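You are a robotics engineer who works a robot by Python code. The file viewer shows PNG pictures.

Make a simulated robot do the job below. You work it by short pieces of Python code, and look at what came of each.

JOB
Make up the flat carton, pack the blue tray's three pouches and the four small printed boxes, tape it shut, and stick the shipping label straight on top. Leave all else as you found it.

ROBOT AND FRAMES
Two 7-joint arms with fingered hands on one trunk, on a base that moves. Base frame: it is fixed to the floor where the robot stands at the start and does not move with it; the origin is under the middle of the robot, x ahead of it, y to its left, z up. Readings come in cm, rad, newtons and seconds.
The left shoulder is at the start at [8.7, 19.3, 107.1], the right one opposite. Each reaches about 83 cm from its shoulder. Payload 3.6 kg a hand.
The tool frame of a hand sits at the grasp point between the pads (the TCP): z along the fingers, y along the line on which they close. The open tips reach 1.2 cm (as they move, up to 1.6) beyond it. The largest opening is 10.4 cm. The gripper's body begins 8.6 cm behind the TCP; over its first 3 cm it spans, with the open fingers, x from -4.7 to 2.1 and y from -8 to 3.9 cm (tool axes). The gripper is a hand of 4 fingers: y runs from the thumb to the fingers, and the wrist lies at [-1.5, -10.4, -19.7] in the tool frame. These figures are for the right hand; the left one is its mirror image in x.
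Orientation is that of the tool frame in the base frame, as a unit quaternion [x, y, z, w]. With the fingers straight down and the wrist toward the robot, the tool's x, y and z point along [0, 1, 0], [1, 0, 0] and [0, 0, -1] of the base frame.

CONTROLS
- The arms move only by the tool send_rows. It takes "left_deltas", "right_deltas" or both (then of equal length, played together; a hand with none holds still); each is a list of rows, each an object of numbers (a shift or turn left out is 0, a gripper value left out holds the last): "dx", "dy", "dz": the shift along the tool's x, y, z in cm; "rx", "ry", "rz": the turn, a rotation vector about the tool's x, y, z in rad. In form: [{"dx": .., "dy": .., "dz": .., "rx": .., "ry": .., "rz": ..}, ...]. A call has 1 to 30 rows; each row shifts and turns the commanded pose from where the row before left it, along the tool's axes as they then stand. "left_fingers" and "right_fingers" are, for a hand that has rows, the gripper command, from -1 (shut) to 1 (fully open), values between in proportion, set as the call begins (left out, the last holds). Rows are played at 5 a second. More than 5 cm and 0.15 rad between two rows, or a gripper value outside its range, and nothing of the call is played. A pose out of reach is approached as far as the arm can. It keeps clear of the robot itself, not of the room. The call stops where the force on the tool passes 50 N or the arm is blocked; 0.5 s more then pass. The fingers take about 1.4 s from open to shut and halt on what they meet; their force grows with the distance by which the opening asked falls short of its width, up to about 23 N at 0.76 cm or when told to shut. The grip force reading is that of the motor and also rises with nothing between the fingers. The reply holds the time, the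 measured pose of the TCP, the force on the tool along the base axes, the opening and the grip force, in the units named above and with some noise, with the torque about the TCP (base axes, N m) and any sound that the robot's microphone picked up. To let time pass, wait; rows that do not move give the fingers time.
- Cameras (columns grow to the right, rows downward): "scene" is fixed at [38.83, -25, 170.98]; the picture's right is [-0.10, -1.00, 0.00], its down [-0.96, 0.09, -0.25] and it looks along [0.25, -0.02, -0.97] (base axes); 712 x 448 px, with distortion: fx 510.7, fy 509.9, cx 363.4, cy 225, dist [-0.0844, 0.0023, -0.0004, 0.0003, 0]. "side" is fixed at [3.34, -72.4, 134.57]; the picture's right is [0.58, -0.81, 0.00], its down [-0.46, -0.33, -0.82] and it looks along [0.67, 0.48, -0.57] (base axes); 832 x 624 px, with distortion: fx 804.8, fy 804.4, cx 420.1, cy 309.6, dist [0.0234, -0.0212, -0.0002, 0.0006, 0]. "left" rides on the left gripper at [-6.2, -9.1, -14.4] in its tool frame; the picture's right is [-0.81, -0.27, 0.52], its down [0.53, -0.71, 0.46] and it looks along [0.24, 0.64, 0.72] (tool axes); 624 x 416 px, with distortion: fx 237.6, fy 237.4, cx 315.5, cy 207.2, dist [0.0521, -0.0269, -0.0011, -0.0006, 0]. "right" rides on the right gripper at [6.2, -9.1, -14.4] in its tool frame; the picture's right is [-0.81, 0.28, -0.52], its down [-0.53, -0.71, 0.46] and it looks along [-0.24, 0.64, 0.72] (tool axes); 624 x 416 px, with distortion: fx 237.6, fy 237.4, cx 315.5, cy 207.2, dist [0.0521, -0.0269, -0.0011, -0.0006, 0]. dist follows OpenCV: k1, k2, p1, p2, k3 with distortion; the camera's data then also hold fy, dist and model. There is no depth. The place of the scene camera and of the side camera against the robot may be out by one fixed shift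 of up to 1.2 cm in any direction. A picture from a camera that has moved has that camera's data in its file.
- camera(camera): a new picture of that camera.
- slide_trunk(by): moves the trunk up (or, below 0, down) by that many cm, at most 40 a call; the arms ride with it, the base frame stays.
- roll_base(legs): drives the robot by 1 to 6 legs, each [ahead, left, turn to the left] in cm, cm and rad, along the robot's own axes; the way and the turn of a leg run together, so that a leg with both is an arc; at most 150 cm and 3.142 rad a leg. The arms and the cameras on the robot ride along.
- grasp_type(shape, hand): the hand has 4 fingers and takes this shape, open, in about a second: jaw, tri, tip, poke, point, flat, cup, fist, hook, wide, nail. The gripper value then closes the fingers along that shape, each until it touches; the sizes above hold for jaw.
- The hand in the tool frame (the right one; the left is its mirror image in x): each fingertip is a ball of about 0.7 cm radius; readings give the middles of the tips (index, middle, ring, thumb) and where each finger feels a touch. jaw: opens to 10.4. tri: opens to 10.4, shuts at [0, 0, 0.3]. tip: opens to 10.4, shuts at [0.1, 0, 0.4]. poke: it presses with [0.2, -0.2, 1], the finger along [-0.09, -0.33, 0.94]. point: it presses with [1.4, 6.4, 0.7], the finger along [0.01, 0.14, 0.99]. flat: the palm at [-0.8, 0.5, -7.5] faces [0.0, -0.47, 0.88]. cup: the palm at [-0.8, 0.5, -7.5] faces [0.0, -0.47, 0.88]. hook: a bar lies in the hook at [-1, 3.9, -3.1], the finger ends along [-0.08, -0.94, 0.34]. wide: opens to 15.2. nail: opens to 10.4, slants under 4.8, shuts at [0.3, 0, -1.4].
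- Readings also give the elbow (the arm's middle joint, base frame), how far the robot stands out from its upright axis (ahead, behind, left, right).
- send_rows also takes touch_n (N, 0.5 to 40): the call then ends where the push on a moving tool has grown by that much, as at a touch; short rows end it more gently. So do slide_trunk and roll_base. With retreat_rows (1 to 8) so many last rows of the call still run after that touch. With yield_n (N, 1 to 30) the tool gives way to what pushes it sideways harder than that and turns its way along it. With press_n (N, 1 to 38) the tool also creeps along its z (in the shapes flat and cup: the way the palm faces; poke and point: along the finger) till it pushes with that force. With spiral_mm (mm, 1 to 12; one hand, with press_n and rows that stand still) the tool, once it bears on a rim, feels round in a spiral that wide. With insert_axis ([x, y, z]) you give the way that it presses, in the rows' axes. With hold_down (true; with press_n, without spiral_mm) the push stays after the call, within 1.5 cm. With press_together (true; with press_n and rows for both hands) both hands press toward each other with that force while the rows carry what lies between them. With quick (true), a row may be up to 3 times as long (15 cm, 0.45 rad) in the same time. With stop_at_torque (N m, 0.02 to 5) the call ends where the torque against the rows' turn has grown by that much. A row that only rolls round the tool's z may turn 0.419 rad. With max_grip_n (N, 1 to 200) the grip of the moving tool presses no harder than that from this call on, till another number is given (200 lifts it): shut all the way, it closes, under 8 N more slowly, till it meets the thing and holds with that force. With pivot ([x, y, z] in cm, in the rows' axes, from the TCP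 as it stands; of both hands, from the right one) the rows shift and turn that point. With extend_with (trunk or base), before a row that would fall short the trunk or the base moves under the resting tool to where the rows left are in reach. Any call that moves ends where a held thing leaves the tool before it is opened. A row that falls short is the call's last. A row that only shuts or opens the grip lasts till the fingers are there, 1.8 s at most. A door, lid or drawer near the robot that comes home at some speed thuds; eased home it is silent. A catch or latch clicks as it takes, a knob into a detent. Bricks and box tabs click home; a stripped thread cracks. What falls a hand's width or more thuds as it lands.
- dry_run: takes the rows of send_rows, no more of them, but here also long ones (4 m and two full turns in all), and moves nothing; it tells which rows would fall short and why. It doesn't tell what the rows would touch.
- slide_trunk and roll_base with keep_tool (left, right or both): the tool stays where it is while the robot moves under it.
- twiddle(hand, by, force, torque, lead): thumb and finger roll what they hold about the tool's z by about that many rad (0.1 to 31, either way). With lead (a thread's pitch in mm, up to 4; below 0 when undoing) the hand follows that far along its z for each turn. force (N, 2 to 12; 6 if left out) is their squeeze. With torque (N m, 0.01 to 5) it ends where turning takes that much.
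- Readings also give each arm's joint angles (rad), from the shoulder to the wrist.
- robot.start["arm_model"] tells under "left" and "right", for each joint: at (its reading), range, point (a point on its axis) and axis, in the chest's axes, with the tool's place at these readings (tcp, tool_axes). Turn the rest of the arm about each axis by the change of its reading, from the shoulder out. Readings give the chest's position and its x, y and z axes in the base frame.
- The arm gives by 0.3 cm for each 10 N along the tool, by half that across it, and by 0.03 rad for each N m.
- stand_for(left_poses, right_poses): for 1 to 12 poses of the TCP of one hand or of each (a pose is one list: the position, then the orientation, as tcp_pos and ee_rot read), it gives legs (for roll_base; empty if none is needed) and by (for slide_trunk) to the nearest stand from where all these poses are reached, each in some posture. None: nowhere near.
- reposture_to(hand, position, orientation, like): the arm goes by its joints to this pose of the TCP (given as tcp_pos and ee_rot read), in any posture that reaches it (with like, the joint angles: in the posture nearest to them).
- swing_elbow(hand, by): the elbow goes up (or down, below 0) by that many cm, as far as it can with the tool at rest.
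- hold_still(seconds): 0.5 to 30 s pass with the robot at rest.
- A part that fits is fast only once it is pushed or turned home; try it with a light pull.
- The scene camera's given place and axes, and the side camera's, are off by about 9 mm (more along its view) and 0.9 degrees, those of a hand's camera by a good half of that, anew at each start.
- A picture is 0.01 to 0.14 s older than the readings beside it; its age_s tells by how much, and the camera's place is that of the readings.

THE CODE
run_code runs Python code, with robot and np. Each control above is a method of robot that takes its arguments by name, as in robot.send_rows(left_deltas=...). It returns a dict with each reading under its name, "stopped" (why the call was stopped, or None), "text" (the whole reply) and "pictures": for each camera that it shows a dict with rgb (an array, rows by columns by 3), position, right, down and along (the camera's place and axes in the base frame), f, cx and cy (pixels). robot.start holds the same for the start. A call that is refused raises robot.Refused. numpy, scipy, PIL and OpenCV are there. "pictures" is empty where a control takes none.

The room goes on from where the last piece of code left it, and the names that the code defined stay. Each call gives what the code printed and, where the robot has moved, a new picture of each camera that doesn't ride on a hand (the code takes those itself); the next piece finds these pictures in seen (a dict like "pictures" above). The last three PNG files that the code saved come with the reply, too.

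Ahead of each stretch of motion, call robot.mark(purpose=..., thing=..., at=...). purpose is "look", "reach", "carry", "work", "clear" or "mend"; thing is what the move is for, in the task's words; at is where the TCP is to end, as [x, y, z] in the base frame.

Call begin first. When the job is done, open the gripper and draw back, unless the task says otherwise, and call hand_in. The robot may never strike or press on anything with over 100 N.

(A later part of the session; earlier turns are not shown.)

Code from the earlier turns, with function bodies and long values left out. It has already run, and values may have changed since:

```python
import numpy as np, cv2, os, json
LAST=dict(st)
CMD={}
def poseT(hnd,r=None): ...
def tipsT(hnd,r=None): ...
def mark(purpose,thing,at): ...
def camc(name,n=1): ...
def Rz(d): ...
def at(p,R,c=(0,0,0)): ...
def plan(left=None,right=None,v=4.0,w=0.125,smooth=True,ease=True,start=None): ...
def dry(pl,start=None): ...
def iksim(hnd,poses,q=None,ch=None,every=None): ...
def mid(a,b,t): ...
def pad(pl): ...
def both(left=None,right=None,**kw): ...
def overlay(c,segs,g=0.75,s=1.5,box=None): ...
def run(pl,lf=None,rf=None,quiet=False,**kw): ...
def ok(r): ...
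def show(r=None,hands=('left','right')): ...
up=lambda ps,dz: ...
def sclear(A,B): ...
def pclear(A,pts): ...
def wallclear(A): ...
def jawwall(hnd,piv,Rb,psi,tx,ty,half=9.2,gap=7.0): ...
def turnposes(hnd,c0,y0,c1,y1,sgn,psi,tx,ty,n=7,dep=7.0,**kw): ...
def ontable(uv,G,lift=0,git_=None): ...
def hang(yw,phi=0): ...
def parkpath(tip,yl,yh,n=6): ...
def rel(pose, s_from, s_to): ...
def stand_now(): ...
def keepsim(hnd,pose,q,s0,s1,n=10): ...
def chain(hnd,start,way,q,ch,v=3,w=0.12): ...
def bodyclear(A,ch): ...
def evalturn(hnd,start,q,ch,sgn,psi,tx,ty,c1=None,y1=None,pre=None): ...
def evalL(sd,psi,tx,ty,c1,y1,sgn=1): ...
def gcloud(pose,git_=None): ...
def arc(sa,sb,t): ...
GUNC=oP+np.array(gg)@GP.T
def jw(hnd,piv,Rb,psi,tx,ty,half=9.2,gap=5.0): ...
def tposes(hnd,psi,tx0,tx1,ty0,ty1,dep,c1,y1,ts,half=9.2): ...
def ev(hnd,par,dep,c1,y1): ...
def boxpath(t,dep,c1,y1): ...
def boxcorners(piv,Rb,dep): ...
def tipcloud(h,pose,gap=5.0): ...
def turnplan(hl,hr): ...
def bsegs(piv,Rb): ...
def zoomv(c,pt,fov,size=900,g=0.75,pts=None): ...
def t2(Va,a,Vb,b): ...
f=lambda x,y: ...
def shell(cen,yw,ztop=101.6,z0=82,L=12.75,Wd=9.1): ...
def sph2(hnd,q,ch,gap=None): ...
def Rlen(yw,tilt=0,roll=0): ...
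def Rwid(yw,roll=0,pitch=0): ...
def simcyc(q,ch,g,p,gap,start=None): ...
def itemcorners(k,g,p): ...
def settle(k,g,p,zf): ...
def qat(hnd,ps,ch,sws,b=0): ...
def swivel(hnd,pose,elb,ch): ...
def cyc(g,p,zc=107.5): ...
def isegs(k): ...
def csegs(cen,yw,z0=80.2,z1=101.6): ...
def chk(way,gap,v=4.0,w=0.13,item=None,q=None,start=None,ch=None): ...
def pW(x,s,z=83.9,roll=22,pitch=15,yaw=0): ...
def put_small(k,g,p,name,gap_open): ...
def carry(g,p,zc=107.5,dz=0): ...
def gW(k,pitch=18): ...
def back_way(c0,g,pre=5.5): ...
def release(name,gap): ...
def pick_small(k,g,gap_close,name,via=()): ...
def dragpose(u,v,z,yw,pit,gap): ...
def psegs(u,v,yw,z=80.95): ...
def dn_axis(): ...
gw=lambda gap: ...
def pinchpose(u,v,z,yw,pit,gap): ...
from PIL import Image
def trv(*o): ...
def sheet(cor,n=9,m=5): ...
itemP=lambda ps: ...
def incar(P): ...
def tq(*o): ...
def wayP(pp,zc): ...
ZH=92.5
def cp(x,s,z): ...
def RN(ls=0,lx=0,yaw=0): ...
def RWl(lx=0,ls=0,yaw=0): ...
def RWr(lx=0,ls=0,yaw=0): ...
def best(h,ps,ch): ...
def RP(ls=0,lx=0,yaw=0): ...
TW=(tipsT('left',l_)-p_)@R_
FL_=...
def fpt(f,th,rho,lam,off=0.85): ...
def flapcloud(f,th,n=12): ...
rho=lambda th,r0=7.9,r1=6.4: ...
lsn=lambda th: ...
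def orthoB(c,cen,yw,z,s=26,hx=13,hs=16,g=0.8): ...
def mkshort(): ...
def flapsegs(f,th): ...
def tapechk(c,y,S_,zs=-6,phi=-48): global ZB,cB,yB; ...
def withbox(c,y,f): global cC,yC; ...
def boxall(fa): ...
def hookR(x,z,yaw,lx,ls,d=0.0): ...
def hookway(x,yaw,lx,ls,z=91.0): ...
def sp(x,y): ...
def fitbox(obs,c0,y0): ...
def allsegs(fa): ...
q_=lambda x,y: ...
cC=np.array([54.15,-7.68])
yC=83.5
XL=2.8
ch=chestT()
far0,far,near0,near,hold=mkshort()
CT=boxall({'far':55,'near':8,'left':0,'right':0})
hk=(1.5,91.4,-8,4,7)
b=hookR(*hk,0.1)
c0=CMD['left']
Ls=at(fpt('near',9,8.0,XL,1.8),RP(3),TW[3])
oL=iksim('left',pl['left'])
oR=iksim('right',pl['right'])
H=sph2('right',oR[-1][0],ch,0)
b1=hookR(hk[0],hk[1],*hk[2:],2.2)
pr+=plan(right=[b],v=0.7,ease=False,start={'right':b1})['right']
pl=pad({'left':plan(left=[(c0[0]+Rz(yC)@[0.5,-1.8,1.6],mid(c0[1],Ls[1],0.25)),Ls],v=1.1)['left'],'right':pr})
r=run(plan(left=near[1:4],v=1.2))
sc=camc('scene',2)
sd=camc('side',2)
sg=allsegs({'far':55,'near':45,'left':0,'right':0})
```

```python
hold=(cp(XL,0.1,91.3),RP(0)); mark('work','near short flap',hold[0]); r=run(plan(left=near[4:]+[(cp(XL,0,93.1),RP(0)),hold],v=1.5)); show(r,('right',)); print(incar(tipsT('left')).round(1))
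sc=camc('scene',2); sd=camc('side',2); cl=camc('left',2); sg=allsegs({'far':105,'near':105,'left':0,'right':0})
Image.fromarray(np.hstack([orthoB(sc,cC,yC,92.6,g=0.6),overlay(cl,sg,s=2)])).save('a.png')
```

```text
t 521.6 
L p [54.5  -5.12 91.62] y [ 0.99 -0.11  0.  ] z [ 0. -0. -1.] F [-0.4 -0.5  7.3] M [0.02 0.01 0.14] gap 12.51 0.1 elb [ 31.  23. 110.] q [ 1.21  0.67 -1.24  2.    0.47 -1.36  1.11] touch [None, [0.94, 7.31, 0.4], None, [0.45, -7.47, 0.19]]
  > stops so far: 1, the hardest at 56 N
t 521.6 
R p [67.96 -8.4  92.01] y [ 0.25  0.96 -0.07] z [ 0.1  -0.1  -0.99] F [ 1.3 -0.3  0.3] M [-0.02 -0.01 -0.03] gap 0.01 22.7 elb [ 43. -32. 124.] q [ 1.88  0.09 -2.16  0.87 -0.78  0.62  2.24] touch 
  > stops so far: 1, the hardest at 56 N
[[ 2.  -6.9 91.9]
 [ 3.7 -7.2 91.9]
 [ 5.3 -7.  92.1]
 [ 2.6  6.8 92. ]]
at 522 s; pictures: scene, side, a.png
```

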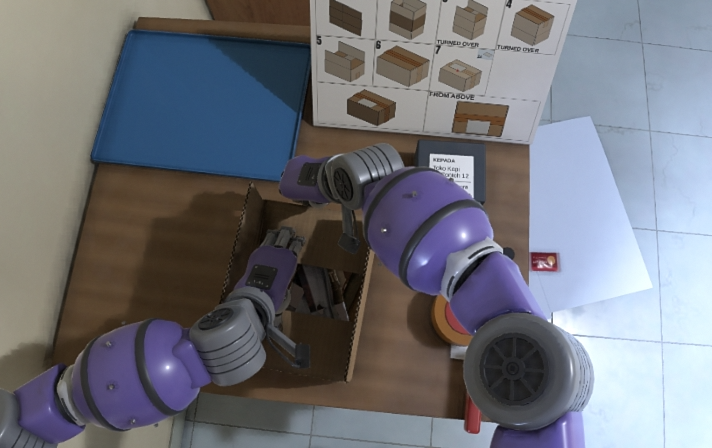

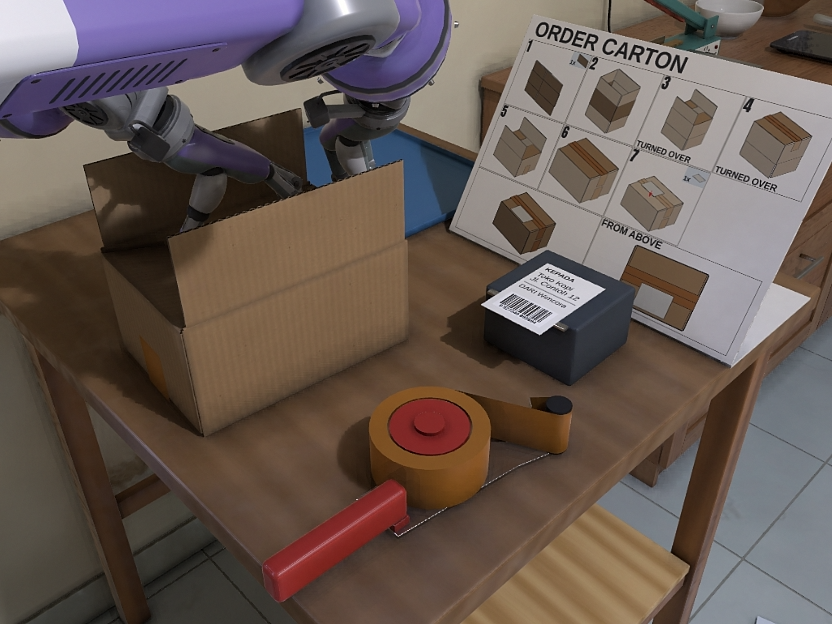

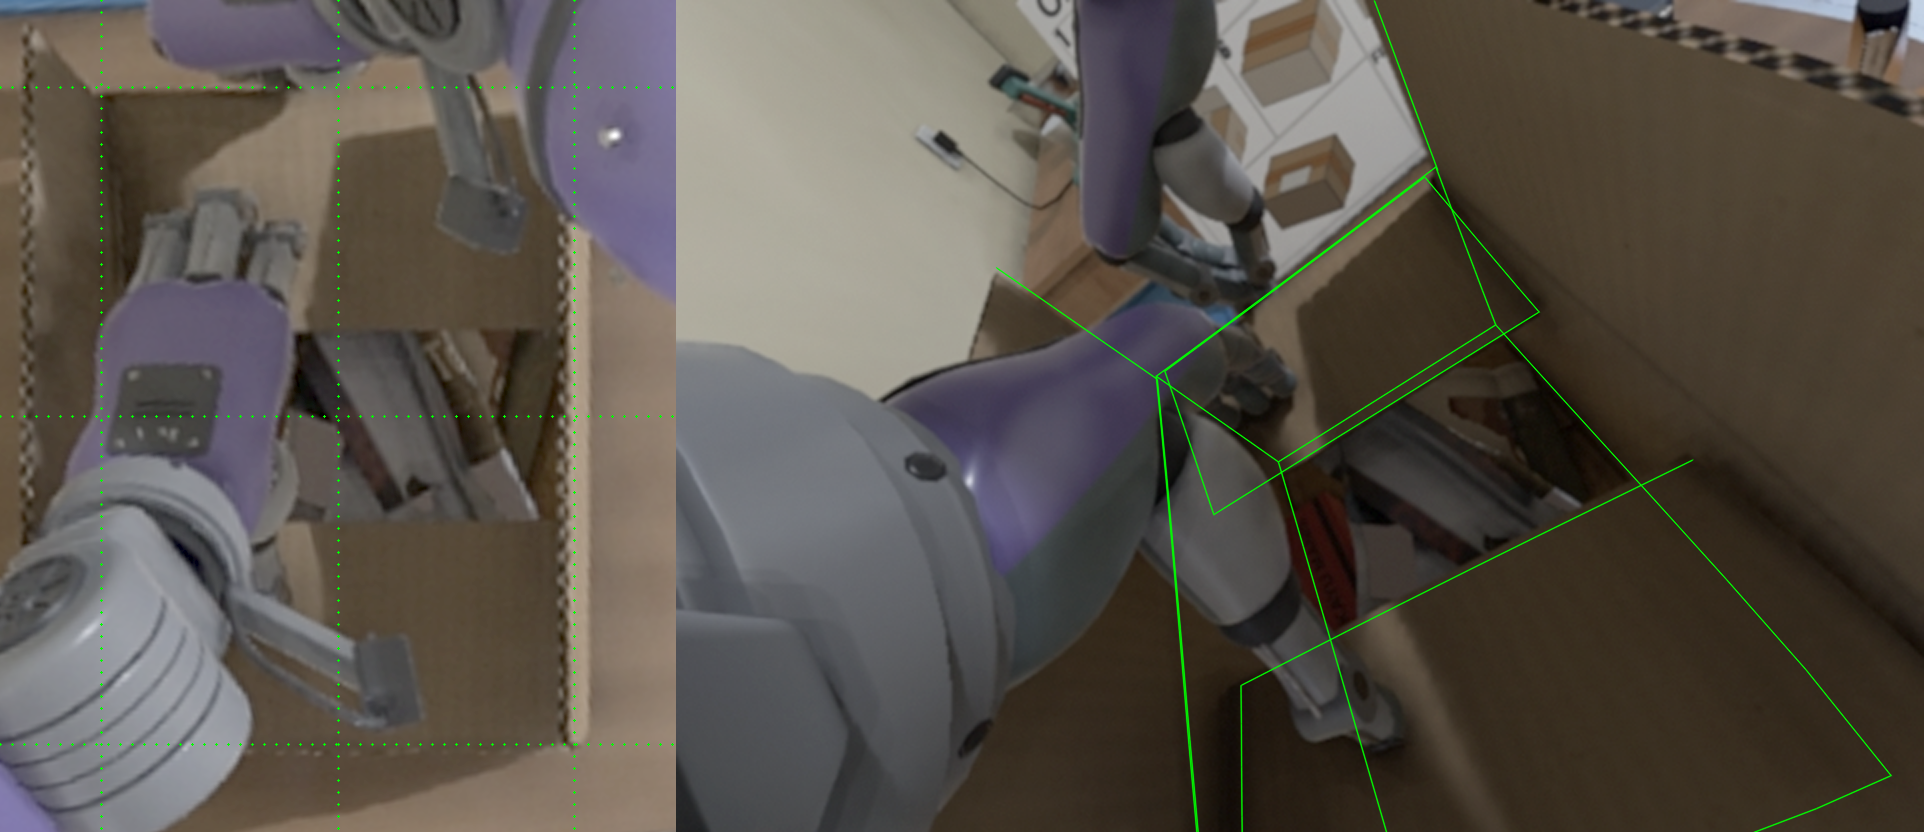

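```python
cC=cC+Rz(yC)[:2,1]*0.15; SH=shell(cC,yC)
TR0=(tipsT('right')-poseT('right')[0])@poseT('right')[1]; CT=boxall({'far':105,'near':105,'left':0,'right':0})
def onf(f,th,rho_,lam,R,TP,ref,off=0.85):
    e,hw=FL_[f]; t=np.radians(th); n=Rz(yC)@(e*np.cos(t)+np.array([0,0,1.])*np.sin(t)); p=fpt(f,th,rho_,lam,off)-R@TP[ref]
    d=(TP@R.T-R@TP[ref])@n; return p-n*d.min(),R
lxr=lambda th: float(np.interp(th,[0,45,90],[-42,-36,-24]))
RS=-2.0
R_st=onf('right',0,8.1,RS,RWr(-42),TR0,0,2.8); foldR=[onf('right',th,rho(th,7.9,6.3),RS,RWr(lxr(th)),TR0,0) for th in(0,15,30,45,60,75,88)]
c0=CMD['right']; b1=hookR(hk[0],hk[1]+2.5,*hk[2:],2.0)
way=[b1,(cp(-1.5,-16.5,102),b1[1]),(cp(-8,-16.5,107),mid(b1[1],R_st[1],0.25)),(cp(-15,-10,106),mid(b1[1],R_st[1],0.7)),(R_st[0]+Rz(yC)@[-1.2,-1,1.5],R_st[1]),R_st]
pl=plan(right=way,v=3.4); o=iksim('right',pl['right'],every=3); HL=sph2('left',np.array(LAST['left_joint angles']),ch,12.4)
print([round(float(pclear(sph2('right',x[0],ch,0),CT)),1) for x in o],min(sclear(HL,sph2('right',x[0],ch,0)) for x in o),min(pclear(sph2('right',x[0],ch,0),GUNC[:,:3]) for x in o))
o2=iksim('right',foldR,o[-1][0]); print([round(float(sclear(HL,sph2('right',x[0],ch,0))),1) for x in o2],o2[-1][0].round(2)); print([incar(p_[0])[0].round(1).tolist() for p_ in foldR])
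r=dry({'right':pl['right']+foldR})
```

```text
r 0 [ 1.86  0.05 -2.13  0.76 -0.76  0.68  2.19] err 0.0 elb [ 43. -31. 123.] wr [ 66. -17. 113.]
r 3 [ 2.04  0.15 -2.11  0.89 -0.74  0.78  2.25] err 0.0 elb [ 43. -34. 129.] wr [ 67. -19. 122.]
r 6 [ 2.06  0.48 -1.94  1.09 -0.63  0.83  2.02] err 0.0 elb [ 41. -44. 130.] wr [ 66. -31. 125.]
r 9 [ 1.85  0.87 -1.73  1.39 -0.43  0.83  1.7 ] err 0.0 elb [ 35. -54. 124.] wr [ 61. -42. 119.]
r 12 [ 1.5   0.97 -1.55  1.57 -0.19  0.78  1.33] err 0.0 elb [ 31. -57. 118.] wr [ 55. -42. 109.]
r 13 [ 1.48  0.96 -1.56  1.58 -0.19  0.75  1.31] err 0.0 elb [ 31. -56. 118.] wr [ 54. -41. 108.]
[1.4, 3.3, 4.6, 4.9, 4.2, 4.7, 5.6, 5.4, 5.0, 5.5, 4.9, 3.5, 1.7, 0.6] 5.023931256287813 13.796694286094727
[8.0, 6.0, 4.3, 2.8, 1.4, 1.0, 0.7] [ 1.7   0.64 -1.88  1.52 -0.4   0.44  1.6 ]
[[-10.4, -2.6, 100.5], [-8.5, -2.6, 100.0], [-6.8, -2.6, 99.1], [-5.6, -2.6, 97.8], [-4.4, -2.6, 96.6], [-3.5, -2.6, 95.2], [-3.0, -2.6, 93.8]]
every row is in reach
at 522 s; pictures: scene, side
```

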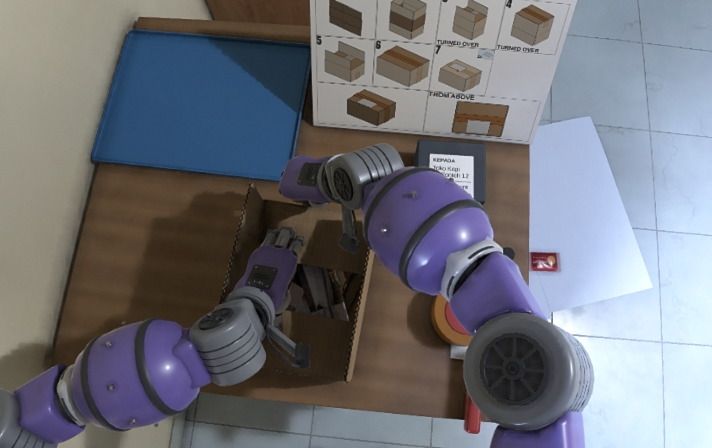

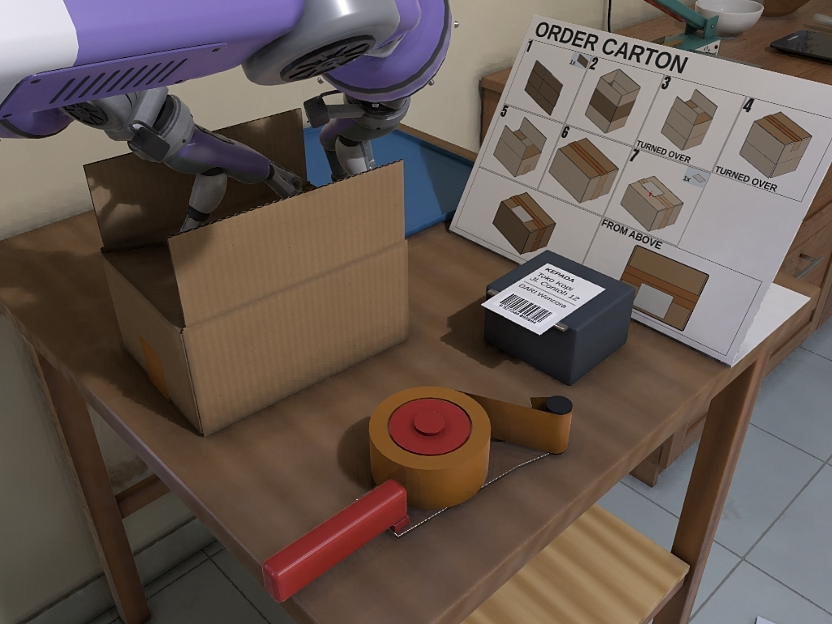

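```python
H=sph2('right',o[-1][0],ch,0); print([(k,round(float(pclear(H[k:k+1],CT)),1)) for k in range(10,21)]); print(incar(H[18:,:3]).round(1), incar(R_st[0]))
lxr=lambda th: float(np.interp(th,[0,45,90],[-42,-40,-36]))
foldR=[onf('right',th,float(np.interp(th,[0,45,90],[7.9,6.3,5.8])),RS,RWr(lxr(th)),TR0,0) for th in(0,15,30,45,60,75,88)]
o2=iksim('right',foldR,o[-1][0]); print([round(float(sclear(HL,sph2('right',x[0],ch,0))),1) for x in o2],o2[-1][0].round(2)); H=sph2('right',o2[-1][0],ch,0)
D=np.linalg.norm(HL[:,None,:3]-H[None,:,:3],axis=-1)-HL[:,None,3]-H[None,:,3]; print(np.unravel_index(D.argmin(),D.shape)); print(incar(H[10:18,:3]).round(1).tolist(),H[10:18,3])
```

```text
[(10, 14.1), (11, 8.6), (12, 17.9), (13, 5.7), (14, 3.8), (15, 3.8), (16, 7.2), (17, 10.5), (18, 5.0), (19, 0.6), (20, 0.8)]
[[-14.7  -2.4  98.2]
 [ -9.9  -1.8 102.5]
 [-10.1  -5.2 102.7]] [[-12.4   -2.58 100.68]]
[8.0, 6.1, 4.4, 2.9, 1.7, 1.3, 1.8] [ 1.46  0.69 -1.64  1.45 -0.27  0.57  1.33]
(np.int64(14), np.int64(20))
[[-16.7, -3.7, 101.3], [-10.8, -3.6, 100.0], [-19.5, 3.8, 99.8], [-6.5, -3.4, 100.1], [-2.8, -1.8, 98.5], [-2.8, -5.2, 98.5], [-8.7, -2.4, 94.2], [-12.8, -1.9, 96.8]] [4.  3.6 2.2 3.  1.2 1.2 1.4 2.4]
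at 522 s; pictures: none, as the robot has not moved
```

```python
lxr=lambda th: float(np.interp(th,[0,45,90],[-42,-38,-32]))
foldR=[onf('right',th,float(np.interp(th,[0,45,90],[7.9,6.3,6.0])),RS,RWr(lxr(th)),TR0,0) for th in(0,15,30,45,60,75,88)]
mark('reach','right long flap',R_st[0]); ok(run(pl))
mark('work','right long flap',foldR[-1][0]); r=run(plan(right=foldR[:4],v=1.2)); show(r,('left',))
sc=camc('scene',2); sd=camc('side',2); sg=allsegs({'far':105,'near':105,'left':0,'right':45})
Image.fromarray(np.hstack([orthoB(sc,cC,yC,92.6,g=0.6),overlay(camc('left',2),sg,s=2)])).save('a.png')
```

```text
t 525.1 
R p [ 55.1  -20.37 100.78] y [0.08 0.74 0.67] z [ 0.08  0.66 -0.74] F [ 1.  -0.3  0.4] M [ 0.02  0.01 -0.03] gap 0.01 22.8 elb [ 31. -56. 118.] q [ 1.47  0.96 -1.53  1.58 -0.22  0.76  1.34] touch 
  > stops so far: 1, the hardest at 56 N
  off right [-0.05 -0.16  0.55] 0.006
t 527.2 
R p [ 55.88 -13.69  98.33] y [0.08 0.78 0.62] z [ 0.07  0.61 -0.79] F [-0.2 -2.9  6.9] M [ 0.04 -0.01 -0.01] gap 0.01 23.0 elb [ 35. -52. 117.] q [ 1.51  0.79 -1.6   1.55 -0.29  0.6   1.41] touch 
  > stops so far: 1, the hardest at 56 N
t 527.2 
L p [54.47 -5.21 91.6 ] y [ 0.99 -0.12  0.  ] z [ 0. -0. -1.] F [ 0.1 -0.5  5.1] M [0.01 0.03 0.  ] gap 12.37 0.2 elb [ 31.  23. 110.] q [ 1.2   0.67 -1.25  2.    0.47 -1.35  1.11] touch [None, [0.9, 7.18, 0.48], None, [-0.19, -7.56, 0.19]]
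  > stops so far: 1, the hardest at 56 N
at 527 s; pictures: scene, side, a.png
```

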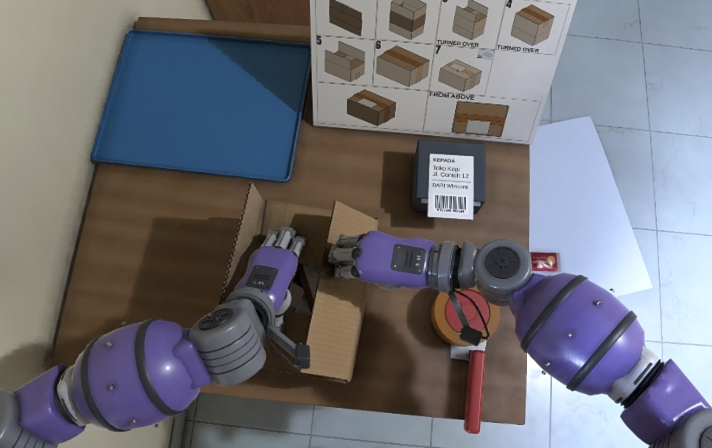

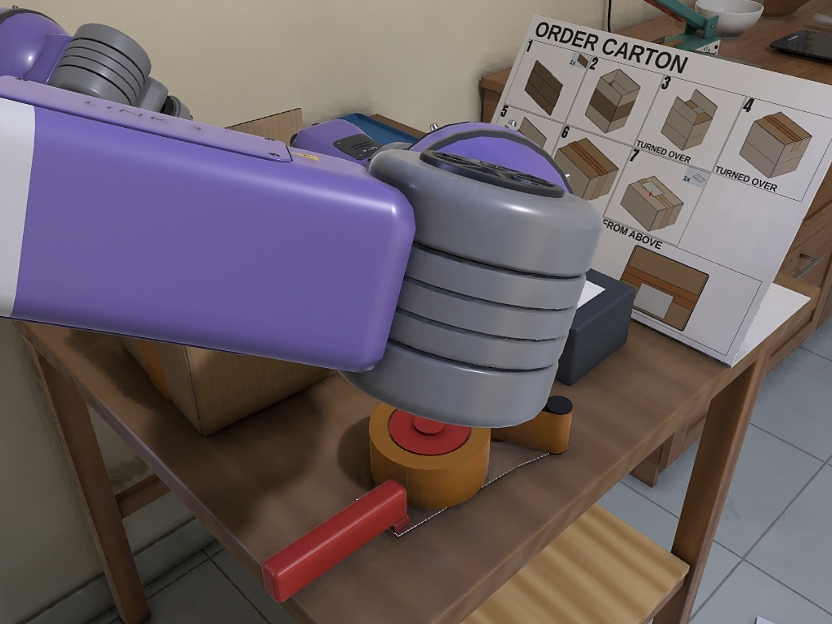

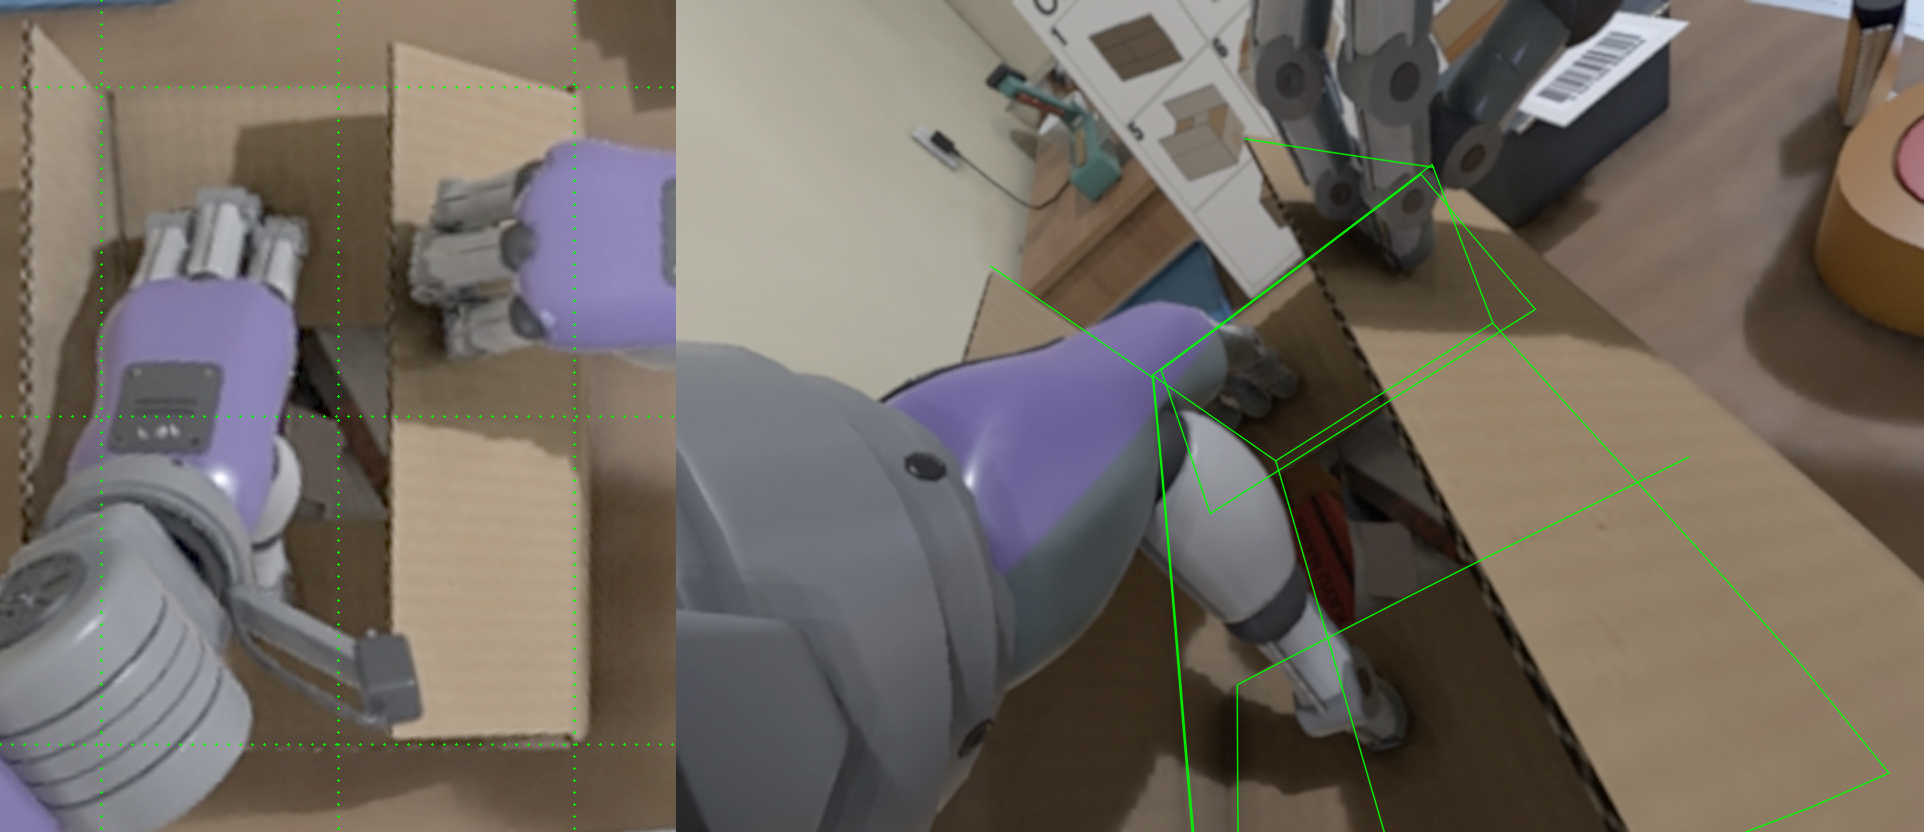

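```python
r=run(plan(right=foldR[4:]+[up(foldR[-1],-0.5)],v=1.2)); print(incar(tipsT('right')).round(2))
sc=camc('scene',2); sg=allsegs({'far':105,'near':105,'left':0,'right':90})
Image.fromarray(np.hstack([orthoB(sc,cC,yC,92.6,g=0.6),overlay(camc('left',2),sg,s=2)])).save('a.png')
```

```text
off right [-0.11  0.    0.51] 0.011
t 528.8 
R p [ 56.08 -11.28  93.73] y [0.09 0.84 0.54] z [ 0.06  0.53 -0.84] F [ 0. -2.  5.] M [ 0.03 -0.04 -0.01] gap 0.01 7.1 elb [ 37. -49. 116.] q [ 1.51  0.68 -1.68  1.47 -0.35  0.54  1.43] touch 
  > stops so far: 1, the hardest at 56 N
[[-3.08 -1.89 93.6 ]
 [-2.86 -3.68 93.69]
 [-3.23 -5.13 93.65]
 [-3.11 -2.73 93.83]]
at 529 s; pictures: scene, side, a.png
```

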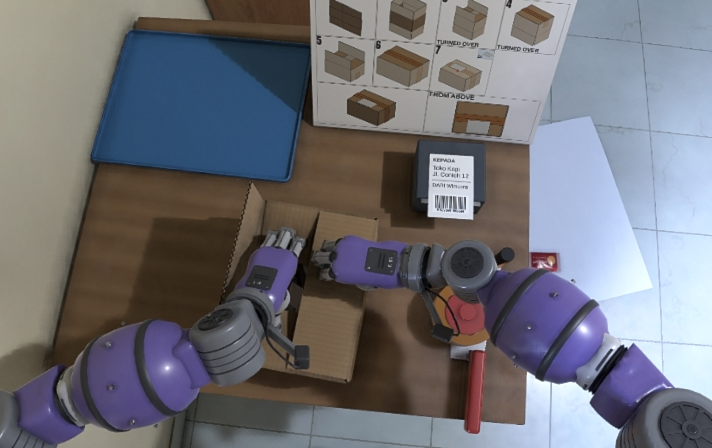

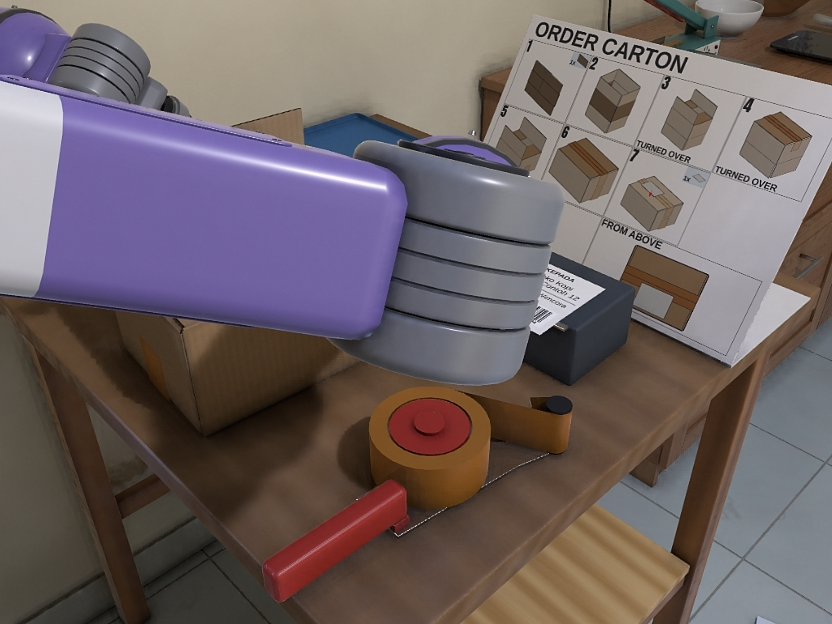

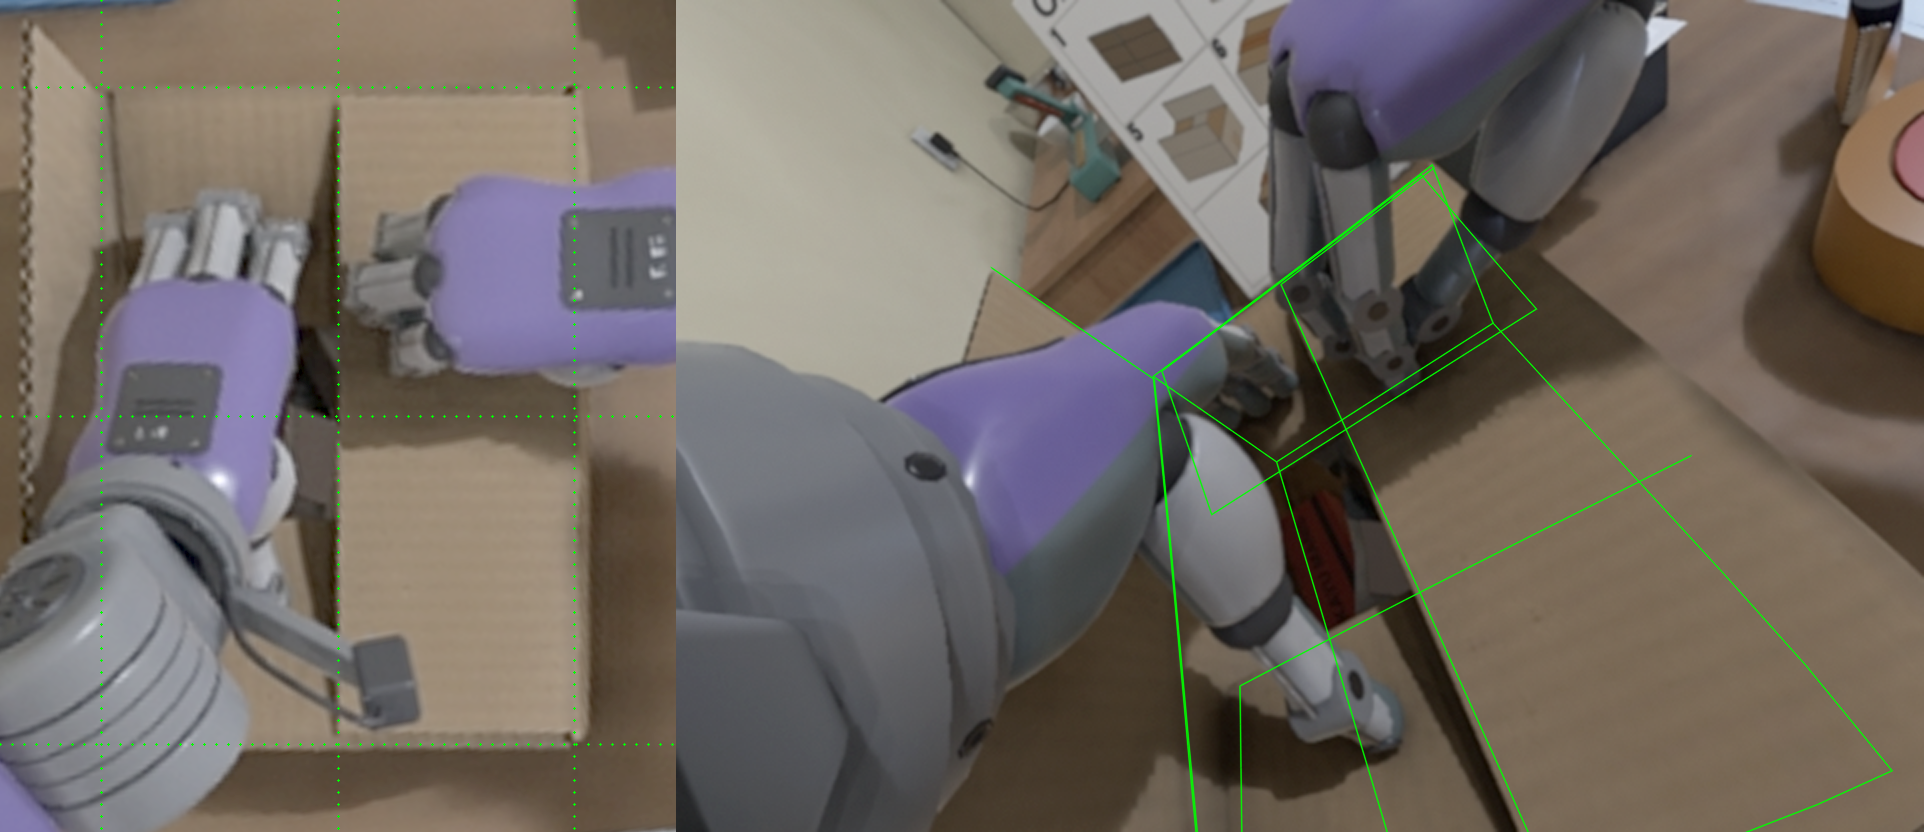

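```python
CT=boxall({'far':90,'near':90,'left':0,'right':90}); HR=sph2('right',np.array(LAST['right_joint angles']),ch,0.01)
TJ=np.array([[-0.6,3.25,0.38],[1.1,3.25,0.38],[2.75,3.35,0],[0,-3.25,0.28]]); LS=7.5
lsl=lambda th: float(np.interp(th,[0,90],[2,7]))
L_st=at(fpt('left',0,8.3,LS,2.6),RWl(0,2),TJ[3]); foldL=[at(fpt('left',th,float(np.interp(th,[0,45,90],[7.9,6.3,5.8])),LS+0.8*th/90),RWl(0,lsl(th)),TJ[3]) for th in(0,15,30,45,60,75)]
L_end=(cp(0,8.3,ZH+0.4+0.7+0.33),RWl(0,7))
c0=CMD['left']; way=[up(c0,6),(cp(4,2,105),mid(c0[1],L_st[1],0.25)),(cp(7.5,6,106),mid(c0[1],L_st[1],0.8)),up(L_st,3),L_st]
pl=plan(left=way,v=3.4,w=0.135); o=iksim('left',pl['left'],every=3); G_=np.interp(range(len(o)),[0,6],[12.4,5]); S=[sph2('left',x[0],ch,g_) for x,g_ in zip(o,G_)]
print([round(float(pclear(A,flapcloud('left',0,30))),1) for A in S]); print([round(float(sclear(A,HR)),1) for A in S],min(wallclear(A) for A in S))
o2=iksim('left',foldL+[L_end],o[-1][0]); S2=[sph2('left',x[0],ch,5) for x in o2]; print([round(float(sclear(A,HR)),1) for A in S2],min(wallclear(A) for A in S2),o2[-1][0].round(2))
r=dry({'left':pl['left']+foldL+[L_end]})
```

```text
l 0 [ 1.23  0.68 -1.23  2.03  0.5  -1.39  1.1 ] err 0.0 elb [ 31.  24. 111.] wr [ 44.  -2. 113.]
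l 3 [ 1.39  0.76 -1.12  2.14  0.81 -1.41  0.87] err 0.0 elb [ 32.  26. 115.] wr [ 44.   0. 122.]
l 6 [ 1.44  0.9  -1.06  2.15  1.15 -1.24  0.41] err 0.0 elb [ 30.  29. 118.] wr [ 45.   5. 125.]
l 9 [ 1.44  0.99 -1.03  2.08  1.5  -1.17 -0.15] err 0.0 elb [ 28.  31. 119.] wr [ 46.   9. 126.]
l 12 [ 1.43  1.   -1.01  1.98  1.77 -1.28 -0.65] err 0.0 elb [ 28.  31. 119.] wr [ 48.  12. 125.]
l 15 [ 1.35  0.97 -1.04  1.91  1.8  -1.3  -0.92] err 0.0 elb [ 28.  30. 117.] wr [ 49.  12. 121.]
[1.6, 2.4, 2.9, 3.6, 4.0, 3.8, 3.6, 3.3, 3.2, 3.3, 3.5, 3.6, 3.5, 2.9, 1.9, 1.9]
[3.8, 3.9, 4.0, 3.8, 4.8, 5.6, 6.6, 7.3, 8.3, 9.2, 9.9, 10.1, 10.5, 10.6, 10.1, 10.0] 0.9499130354926919
[8.6, 7.3, 6.3, 5.7, 5.4, 5.5, 5.5] 2.2271985742127285 [ 1.24  0.83 -1.17  2.    1.47 -1.08 -0.76]
every row is in reach
at 529 s; pictures: scene, side
```

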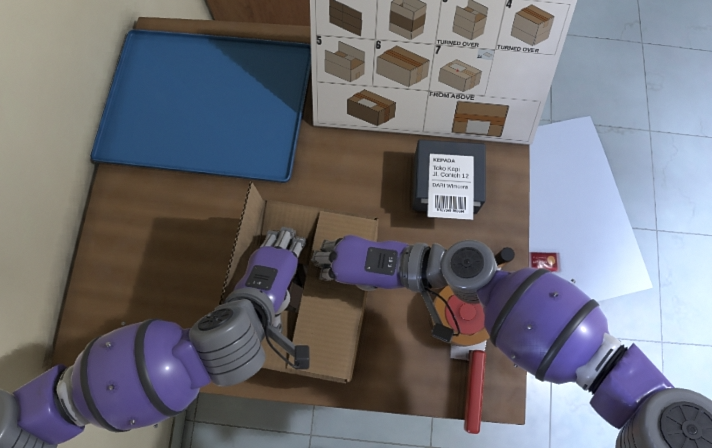

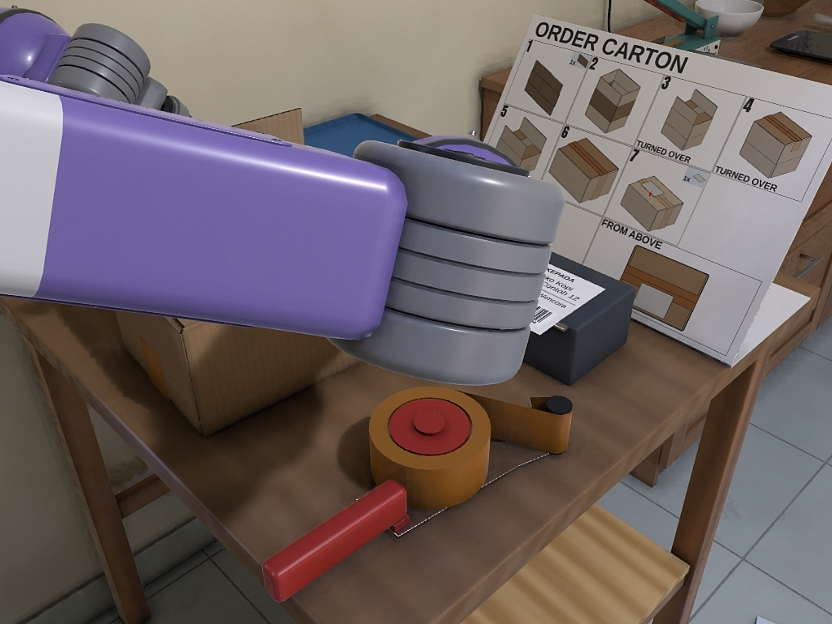

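```python
lxl=lambda th: float(np.interp(th,[0,45,90],[-13,-7,0]))
L_st=at(fpt('left',0,8.3,LS-1,2.6),RWl(-13,2),TJ[3]); foldL=[at(fpt('left',th,float(np.interp(th,[0,45,90],[7.9,6.3,5.8])),LS-1+1.8*th/90),RWl(lxl(th),lsl(th)),TJ[3]) for th in(0,15,30,45,60,75)]
way=[up(c0,6),(cp(4,1,105),mid(c0[1],L_st[1],0.25)),(cp(7.5,5,106.3),mid(c0[1],L_st[1],0.8)),up(L_st,3),L_st]
pl=plan(left=way,v=3.4,w=0.135); o=iksim('left',pl['left'],every=3); G_=np.interp(range(len(o)),[0,6],[12.4,5]); S=[sph2('left',x[0],ch,g_) for x,g_ in zip(o,G_)]
cf=[round(float(pclear(A,flapcloud('left',0,30))),1) for A in S]; print(cf); print([round(float(sclear(A,HR)),1) for A in S],min(wallclear(A) for A in S))
o2=iksim('left',foldL+[L_end],o[-1][0]); S2=[sph2('left',x[0],ch,5) for x in o2]; print([round(float(sclear(A,HR)),1) for A in S2],min(wallclear(A) for A in S2),o2[-1][0].round(2))
r=dry({'left':pl['left']+foldL+[L_end]})
```

```text
l 0 [ 1.23  0.68 -1.23  2.03  0.5  -1.39  1.1 ] err 0.0 elb [ 31.  24. 111.] wr [ 44.  -2. 113.]
l 3 [ 1.41  0.73 -1.13  2.1   0.82 -1.45  0.86] err 0.0 elb [ 33.  25. 115.] wr [ 45.  -0. 122.]
l 6 [ 1.5   0.82 -1.09  2.07  1.15 -1.36  0.39] err 0.0 elb [ 32.  27. 118.] wr [ 46.   3. 126.]
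l 9 [ 1.52  0.88 -1.07  2.02  1.42 -1.35 -0.09] err 0.0 elb [ 31.  29. 119.] wr [ 48.   6. 127.]
l 12 [ 1.53  0.88 -1.07  1.96  1.61 -1.44 -0.52] err 0.0 elb [ 31.  29. 119.] wr [ 49.   7. 127.]
l 15 [ 1.45  0.87 -1.13  1.91  1.59 -1.42 -0.76] err 0.0 elb [ 31.  28. 117.] wr [ 50.   7. 122.]
[1.6, 2.4, 2.9, 3.6, 4.1, 4.0, 3.9, 3.8, 3.8, 4.0, 4.3, 4.5, 4.1, 3.1, 1.9, 1.9]
[3.8, 3.9, 4.0, 3.9, 4.7, 5.3, 6.1, 6.8, 7.7, 8.6, 9.5, 9.6, 9.8, 9.6, 8.8, 8.4] 3.2132876491891977
[7.0, 5.9, 5.2, 5.0, 5.0, 5.3, 5.5] 4.517364862668856 [ 1.22  0.82 -1.15  2.    1.46 -1.09 -0.76]
every row is in reach
at 529 s; pictures: scene, side
```

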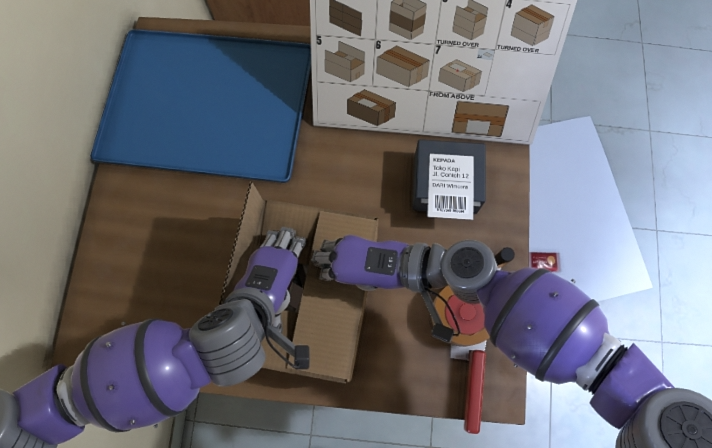

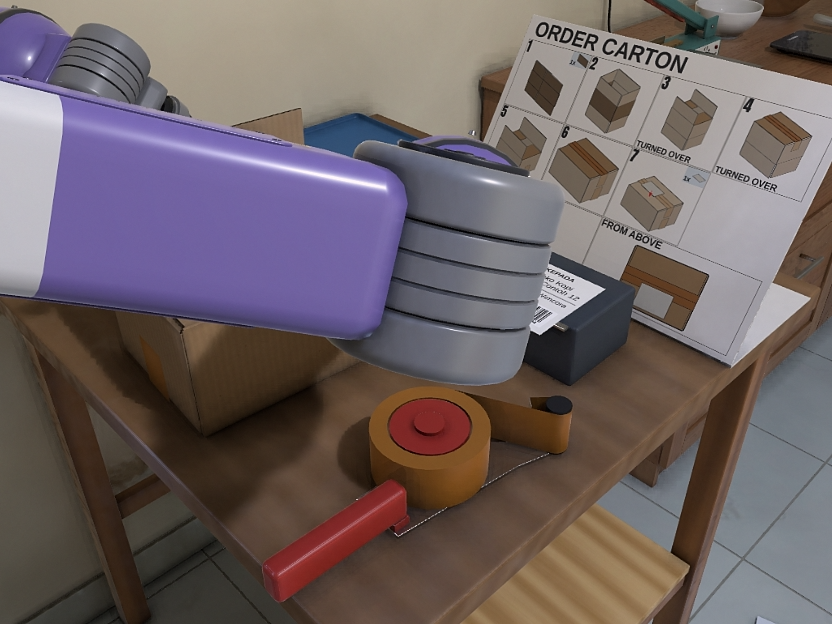

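```python
cr0=CMD['right']; pl2=pad({'left':pl['left'],'right':[up(cr0,-0.2),up(cr0,-0.35)]})
mark('reach','left long flap',L_st[0]); ok(run(pl2,lf=gw(5))); print(incar(tipsT('left')).round(1))
sc=camc('scene',2); sg=allsegs({'far':90,'near':90,'left':0,'right':90})
Image.fromarray(np.hstack([orthoB(sc,cC,yC,92.6,g=0.6),overlay(camc('right',2),sg,s=2)])).save('a.png')
```

```text
off right [-0.06 -0.04  0.89] 0.015
t 533.0 
L p [ 48.53   1.36 100.35] y [-0.11 -0.97 -0.22] z [ 0.06  0.22 -0.97] F [ 0.  -0.7  0. ] M [-0.02 -0.01  0.  ] gap 4.99 0.0 elb [ 31.  28. 117.] q [ 1.44  0.86 -1.12  1.91  1.59 -1.43 -0.76] touch 
R p [ 56.12 -11.33  93.76] y [0.08 0.84 0.54] z [ 0.06  0.54 -0.84] F [-2.4 -4.5 13.2] M [ 0.05 -0.05 -0.02] gap 0.01 5.3 elb [ 37. -50. 116.] q [ 1.5   0.68 -1.68  1.46 -0.35  0.55  1.43] touch 
  > stops so far: 1, the hardest at 56 N
[[  5.3   7.1  99.3]
 [  5.3   5.3  99.3]
 [  5.1   3.7  99.7]
 [ 11.7   6.5 100.9]]
at 533 s; pictures: scene, side, a.png
```

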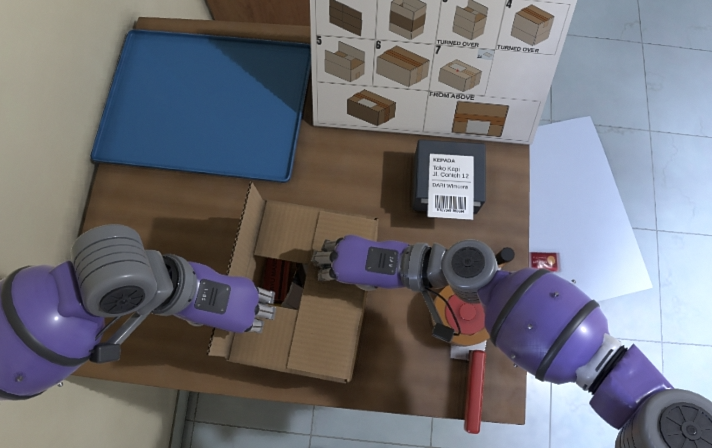

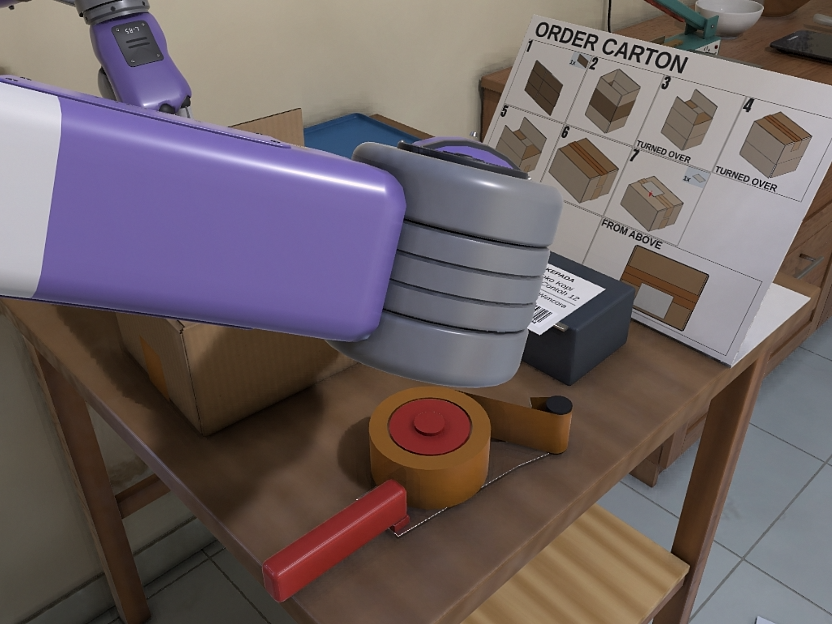

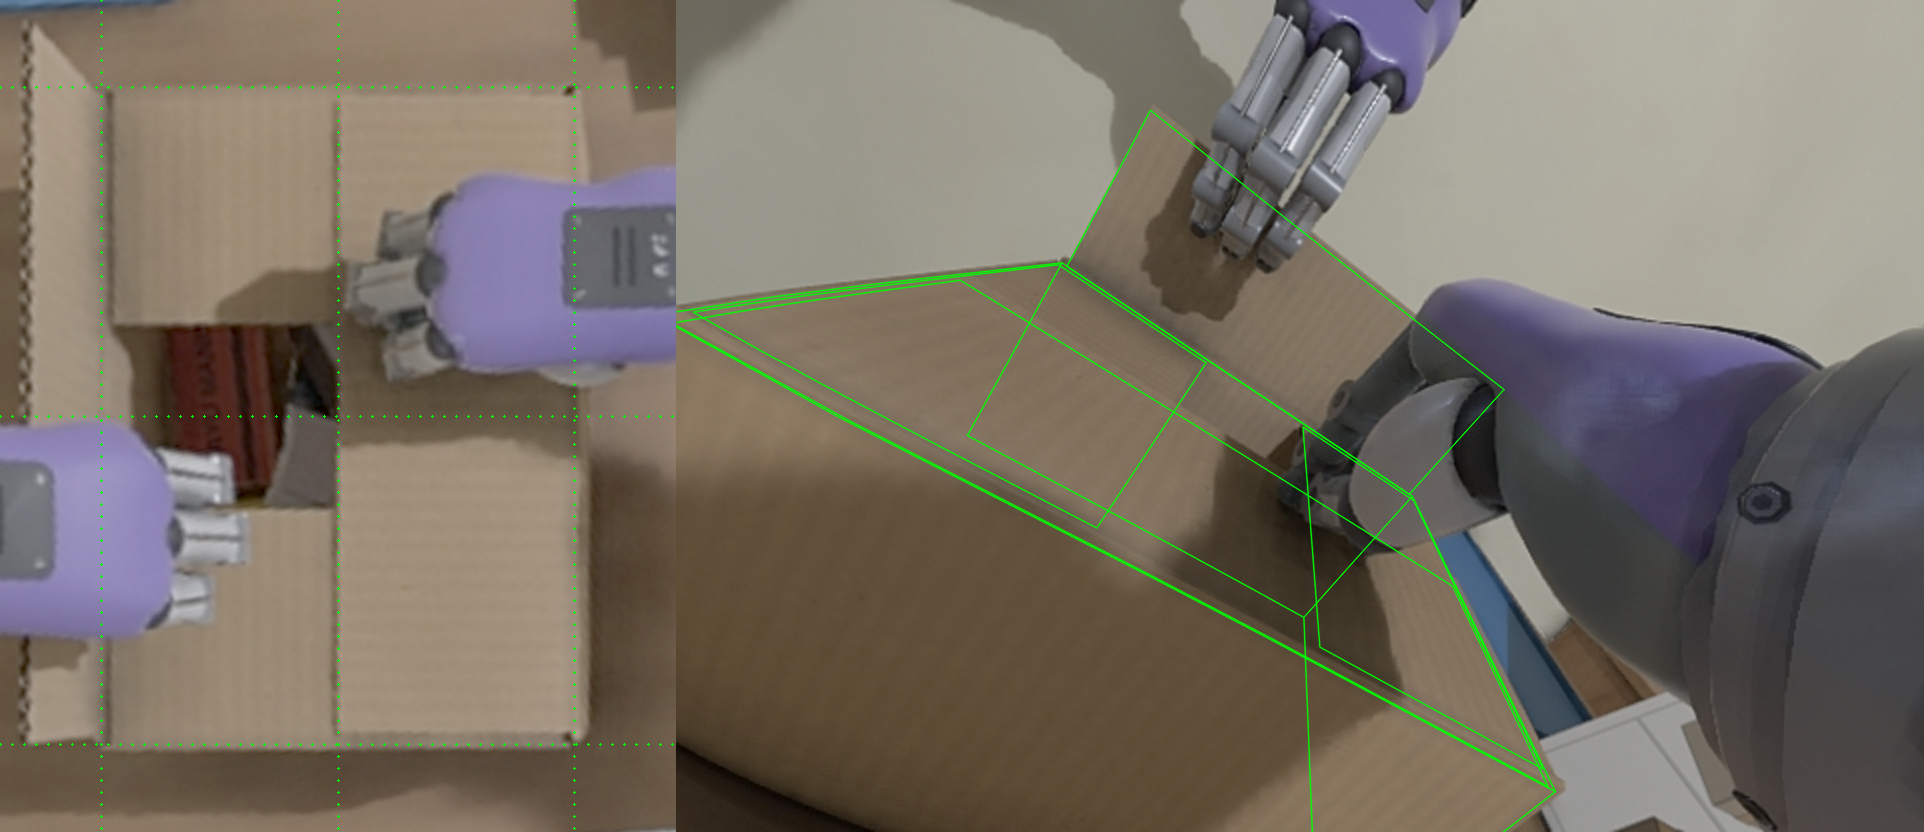

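```python
mark('work','left long flap',L_end[0]); r=run(plan(left=foldL+[up(L_end,0.1)],v=1.3)); show(r,('right',)); print(incar(tipsT('left')).round(2))
sc=camc('scene',2); sg=allsegs({'left':90,'right':90})
Image.fromarray(np.hstack([orthoB(sc,cC,yC,92.9,g=0.6),overlay(camc('left',2),sg,s=2)])).save('a.png')
```

```text
t 535.5 
L p [45.77 -7.02 94.26] y [-0.12 -0.99 -0.  ] z [ 0.12 -0.01 -0.99] F [1.9 0.8 3.7] M [ 0.09 -0.01 -0.04] gap 4.63 0.0 elb [ 29.  27. 112.] q [ 1.23  0.81 -1.16  2.    1.46 -1.1  -0.76] touch [None, None, None, [-0.72, -2.97, 1.2]]
  > stops so far: 1, the hardest at 56 N
t 535.5 
R p [ 56.12 -11.33  93.75] y [0.08 0.84 0.54] z [ 0.06  0.54 -0.84] F [-1.  -4.  12.7] M [ 0.05 -0.06  0.03] gap 0.01 4.6 elb [ 36. -50. 116.] q [ 1.5   0.68 -1.68  1.46 -0.35  0.54  1.43] touch 
  > stops so far: 1, the hardest at 56 N
[[-3.47  8.85 93.8 ]
 [-3.51  7.05 94.01]
 [-3.59  5.55 94.61]
 [ 2.29  8.44 93.99]]
at 535 s; pictures: scene, side, a.png
```

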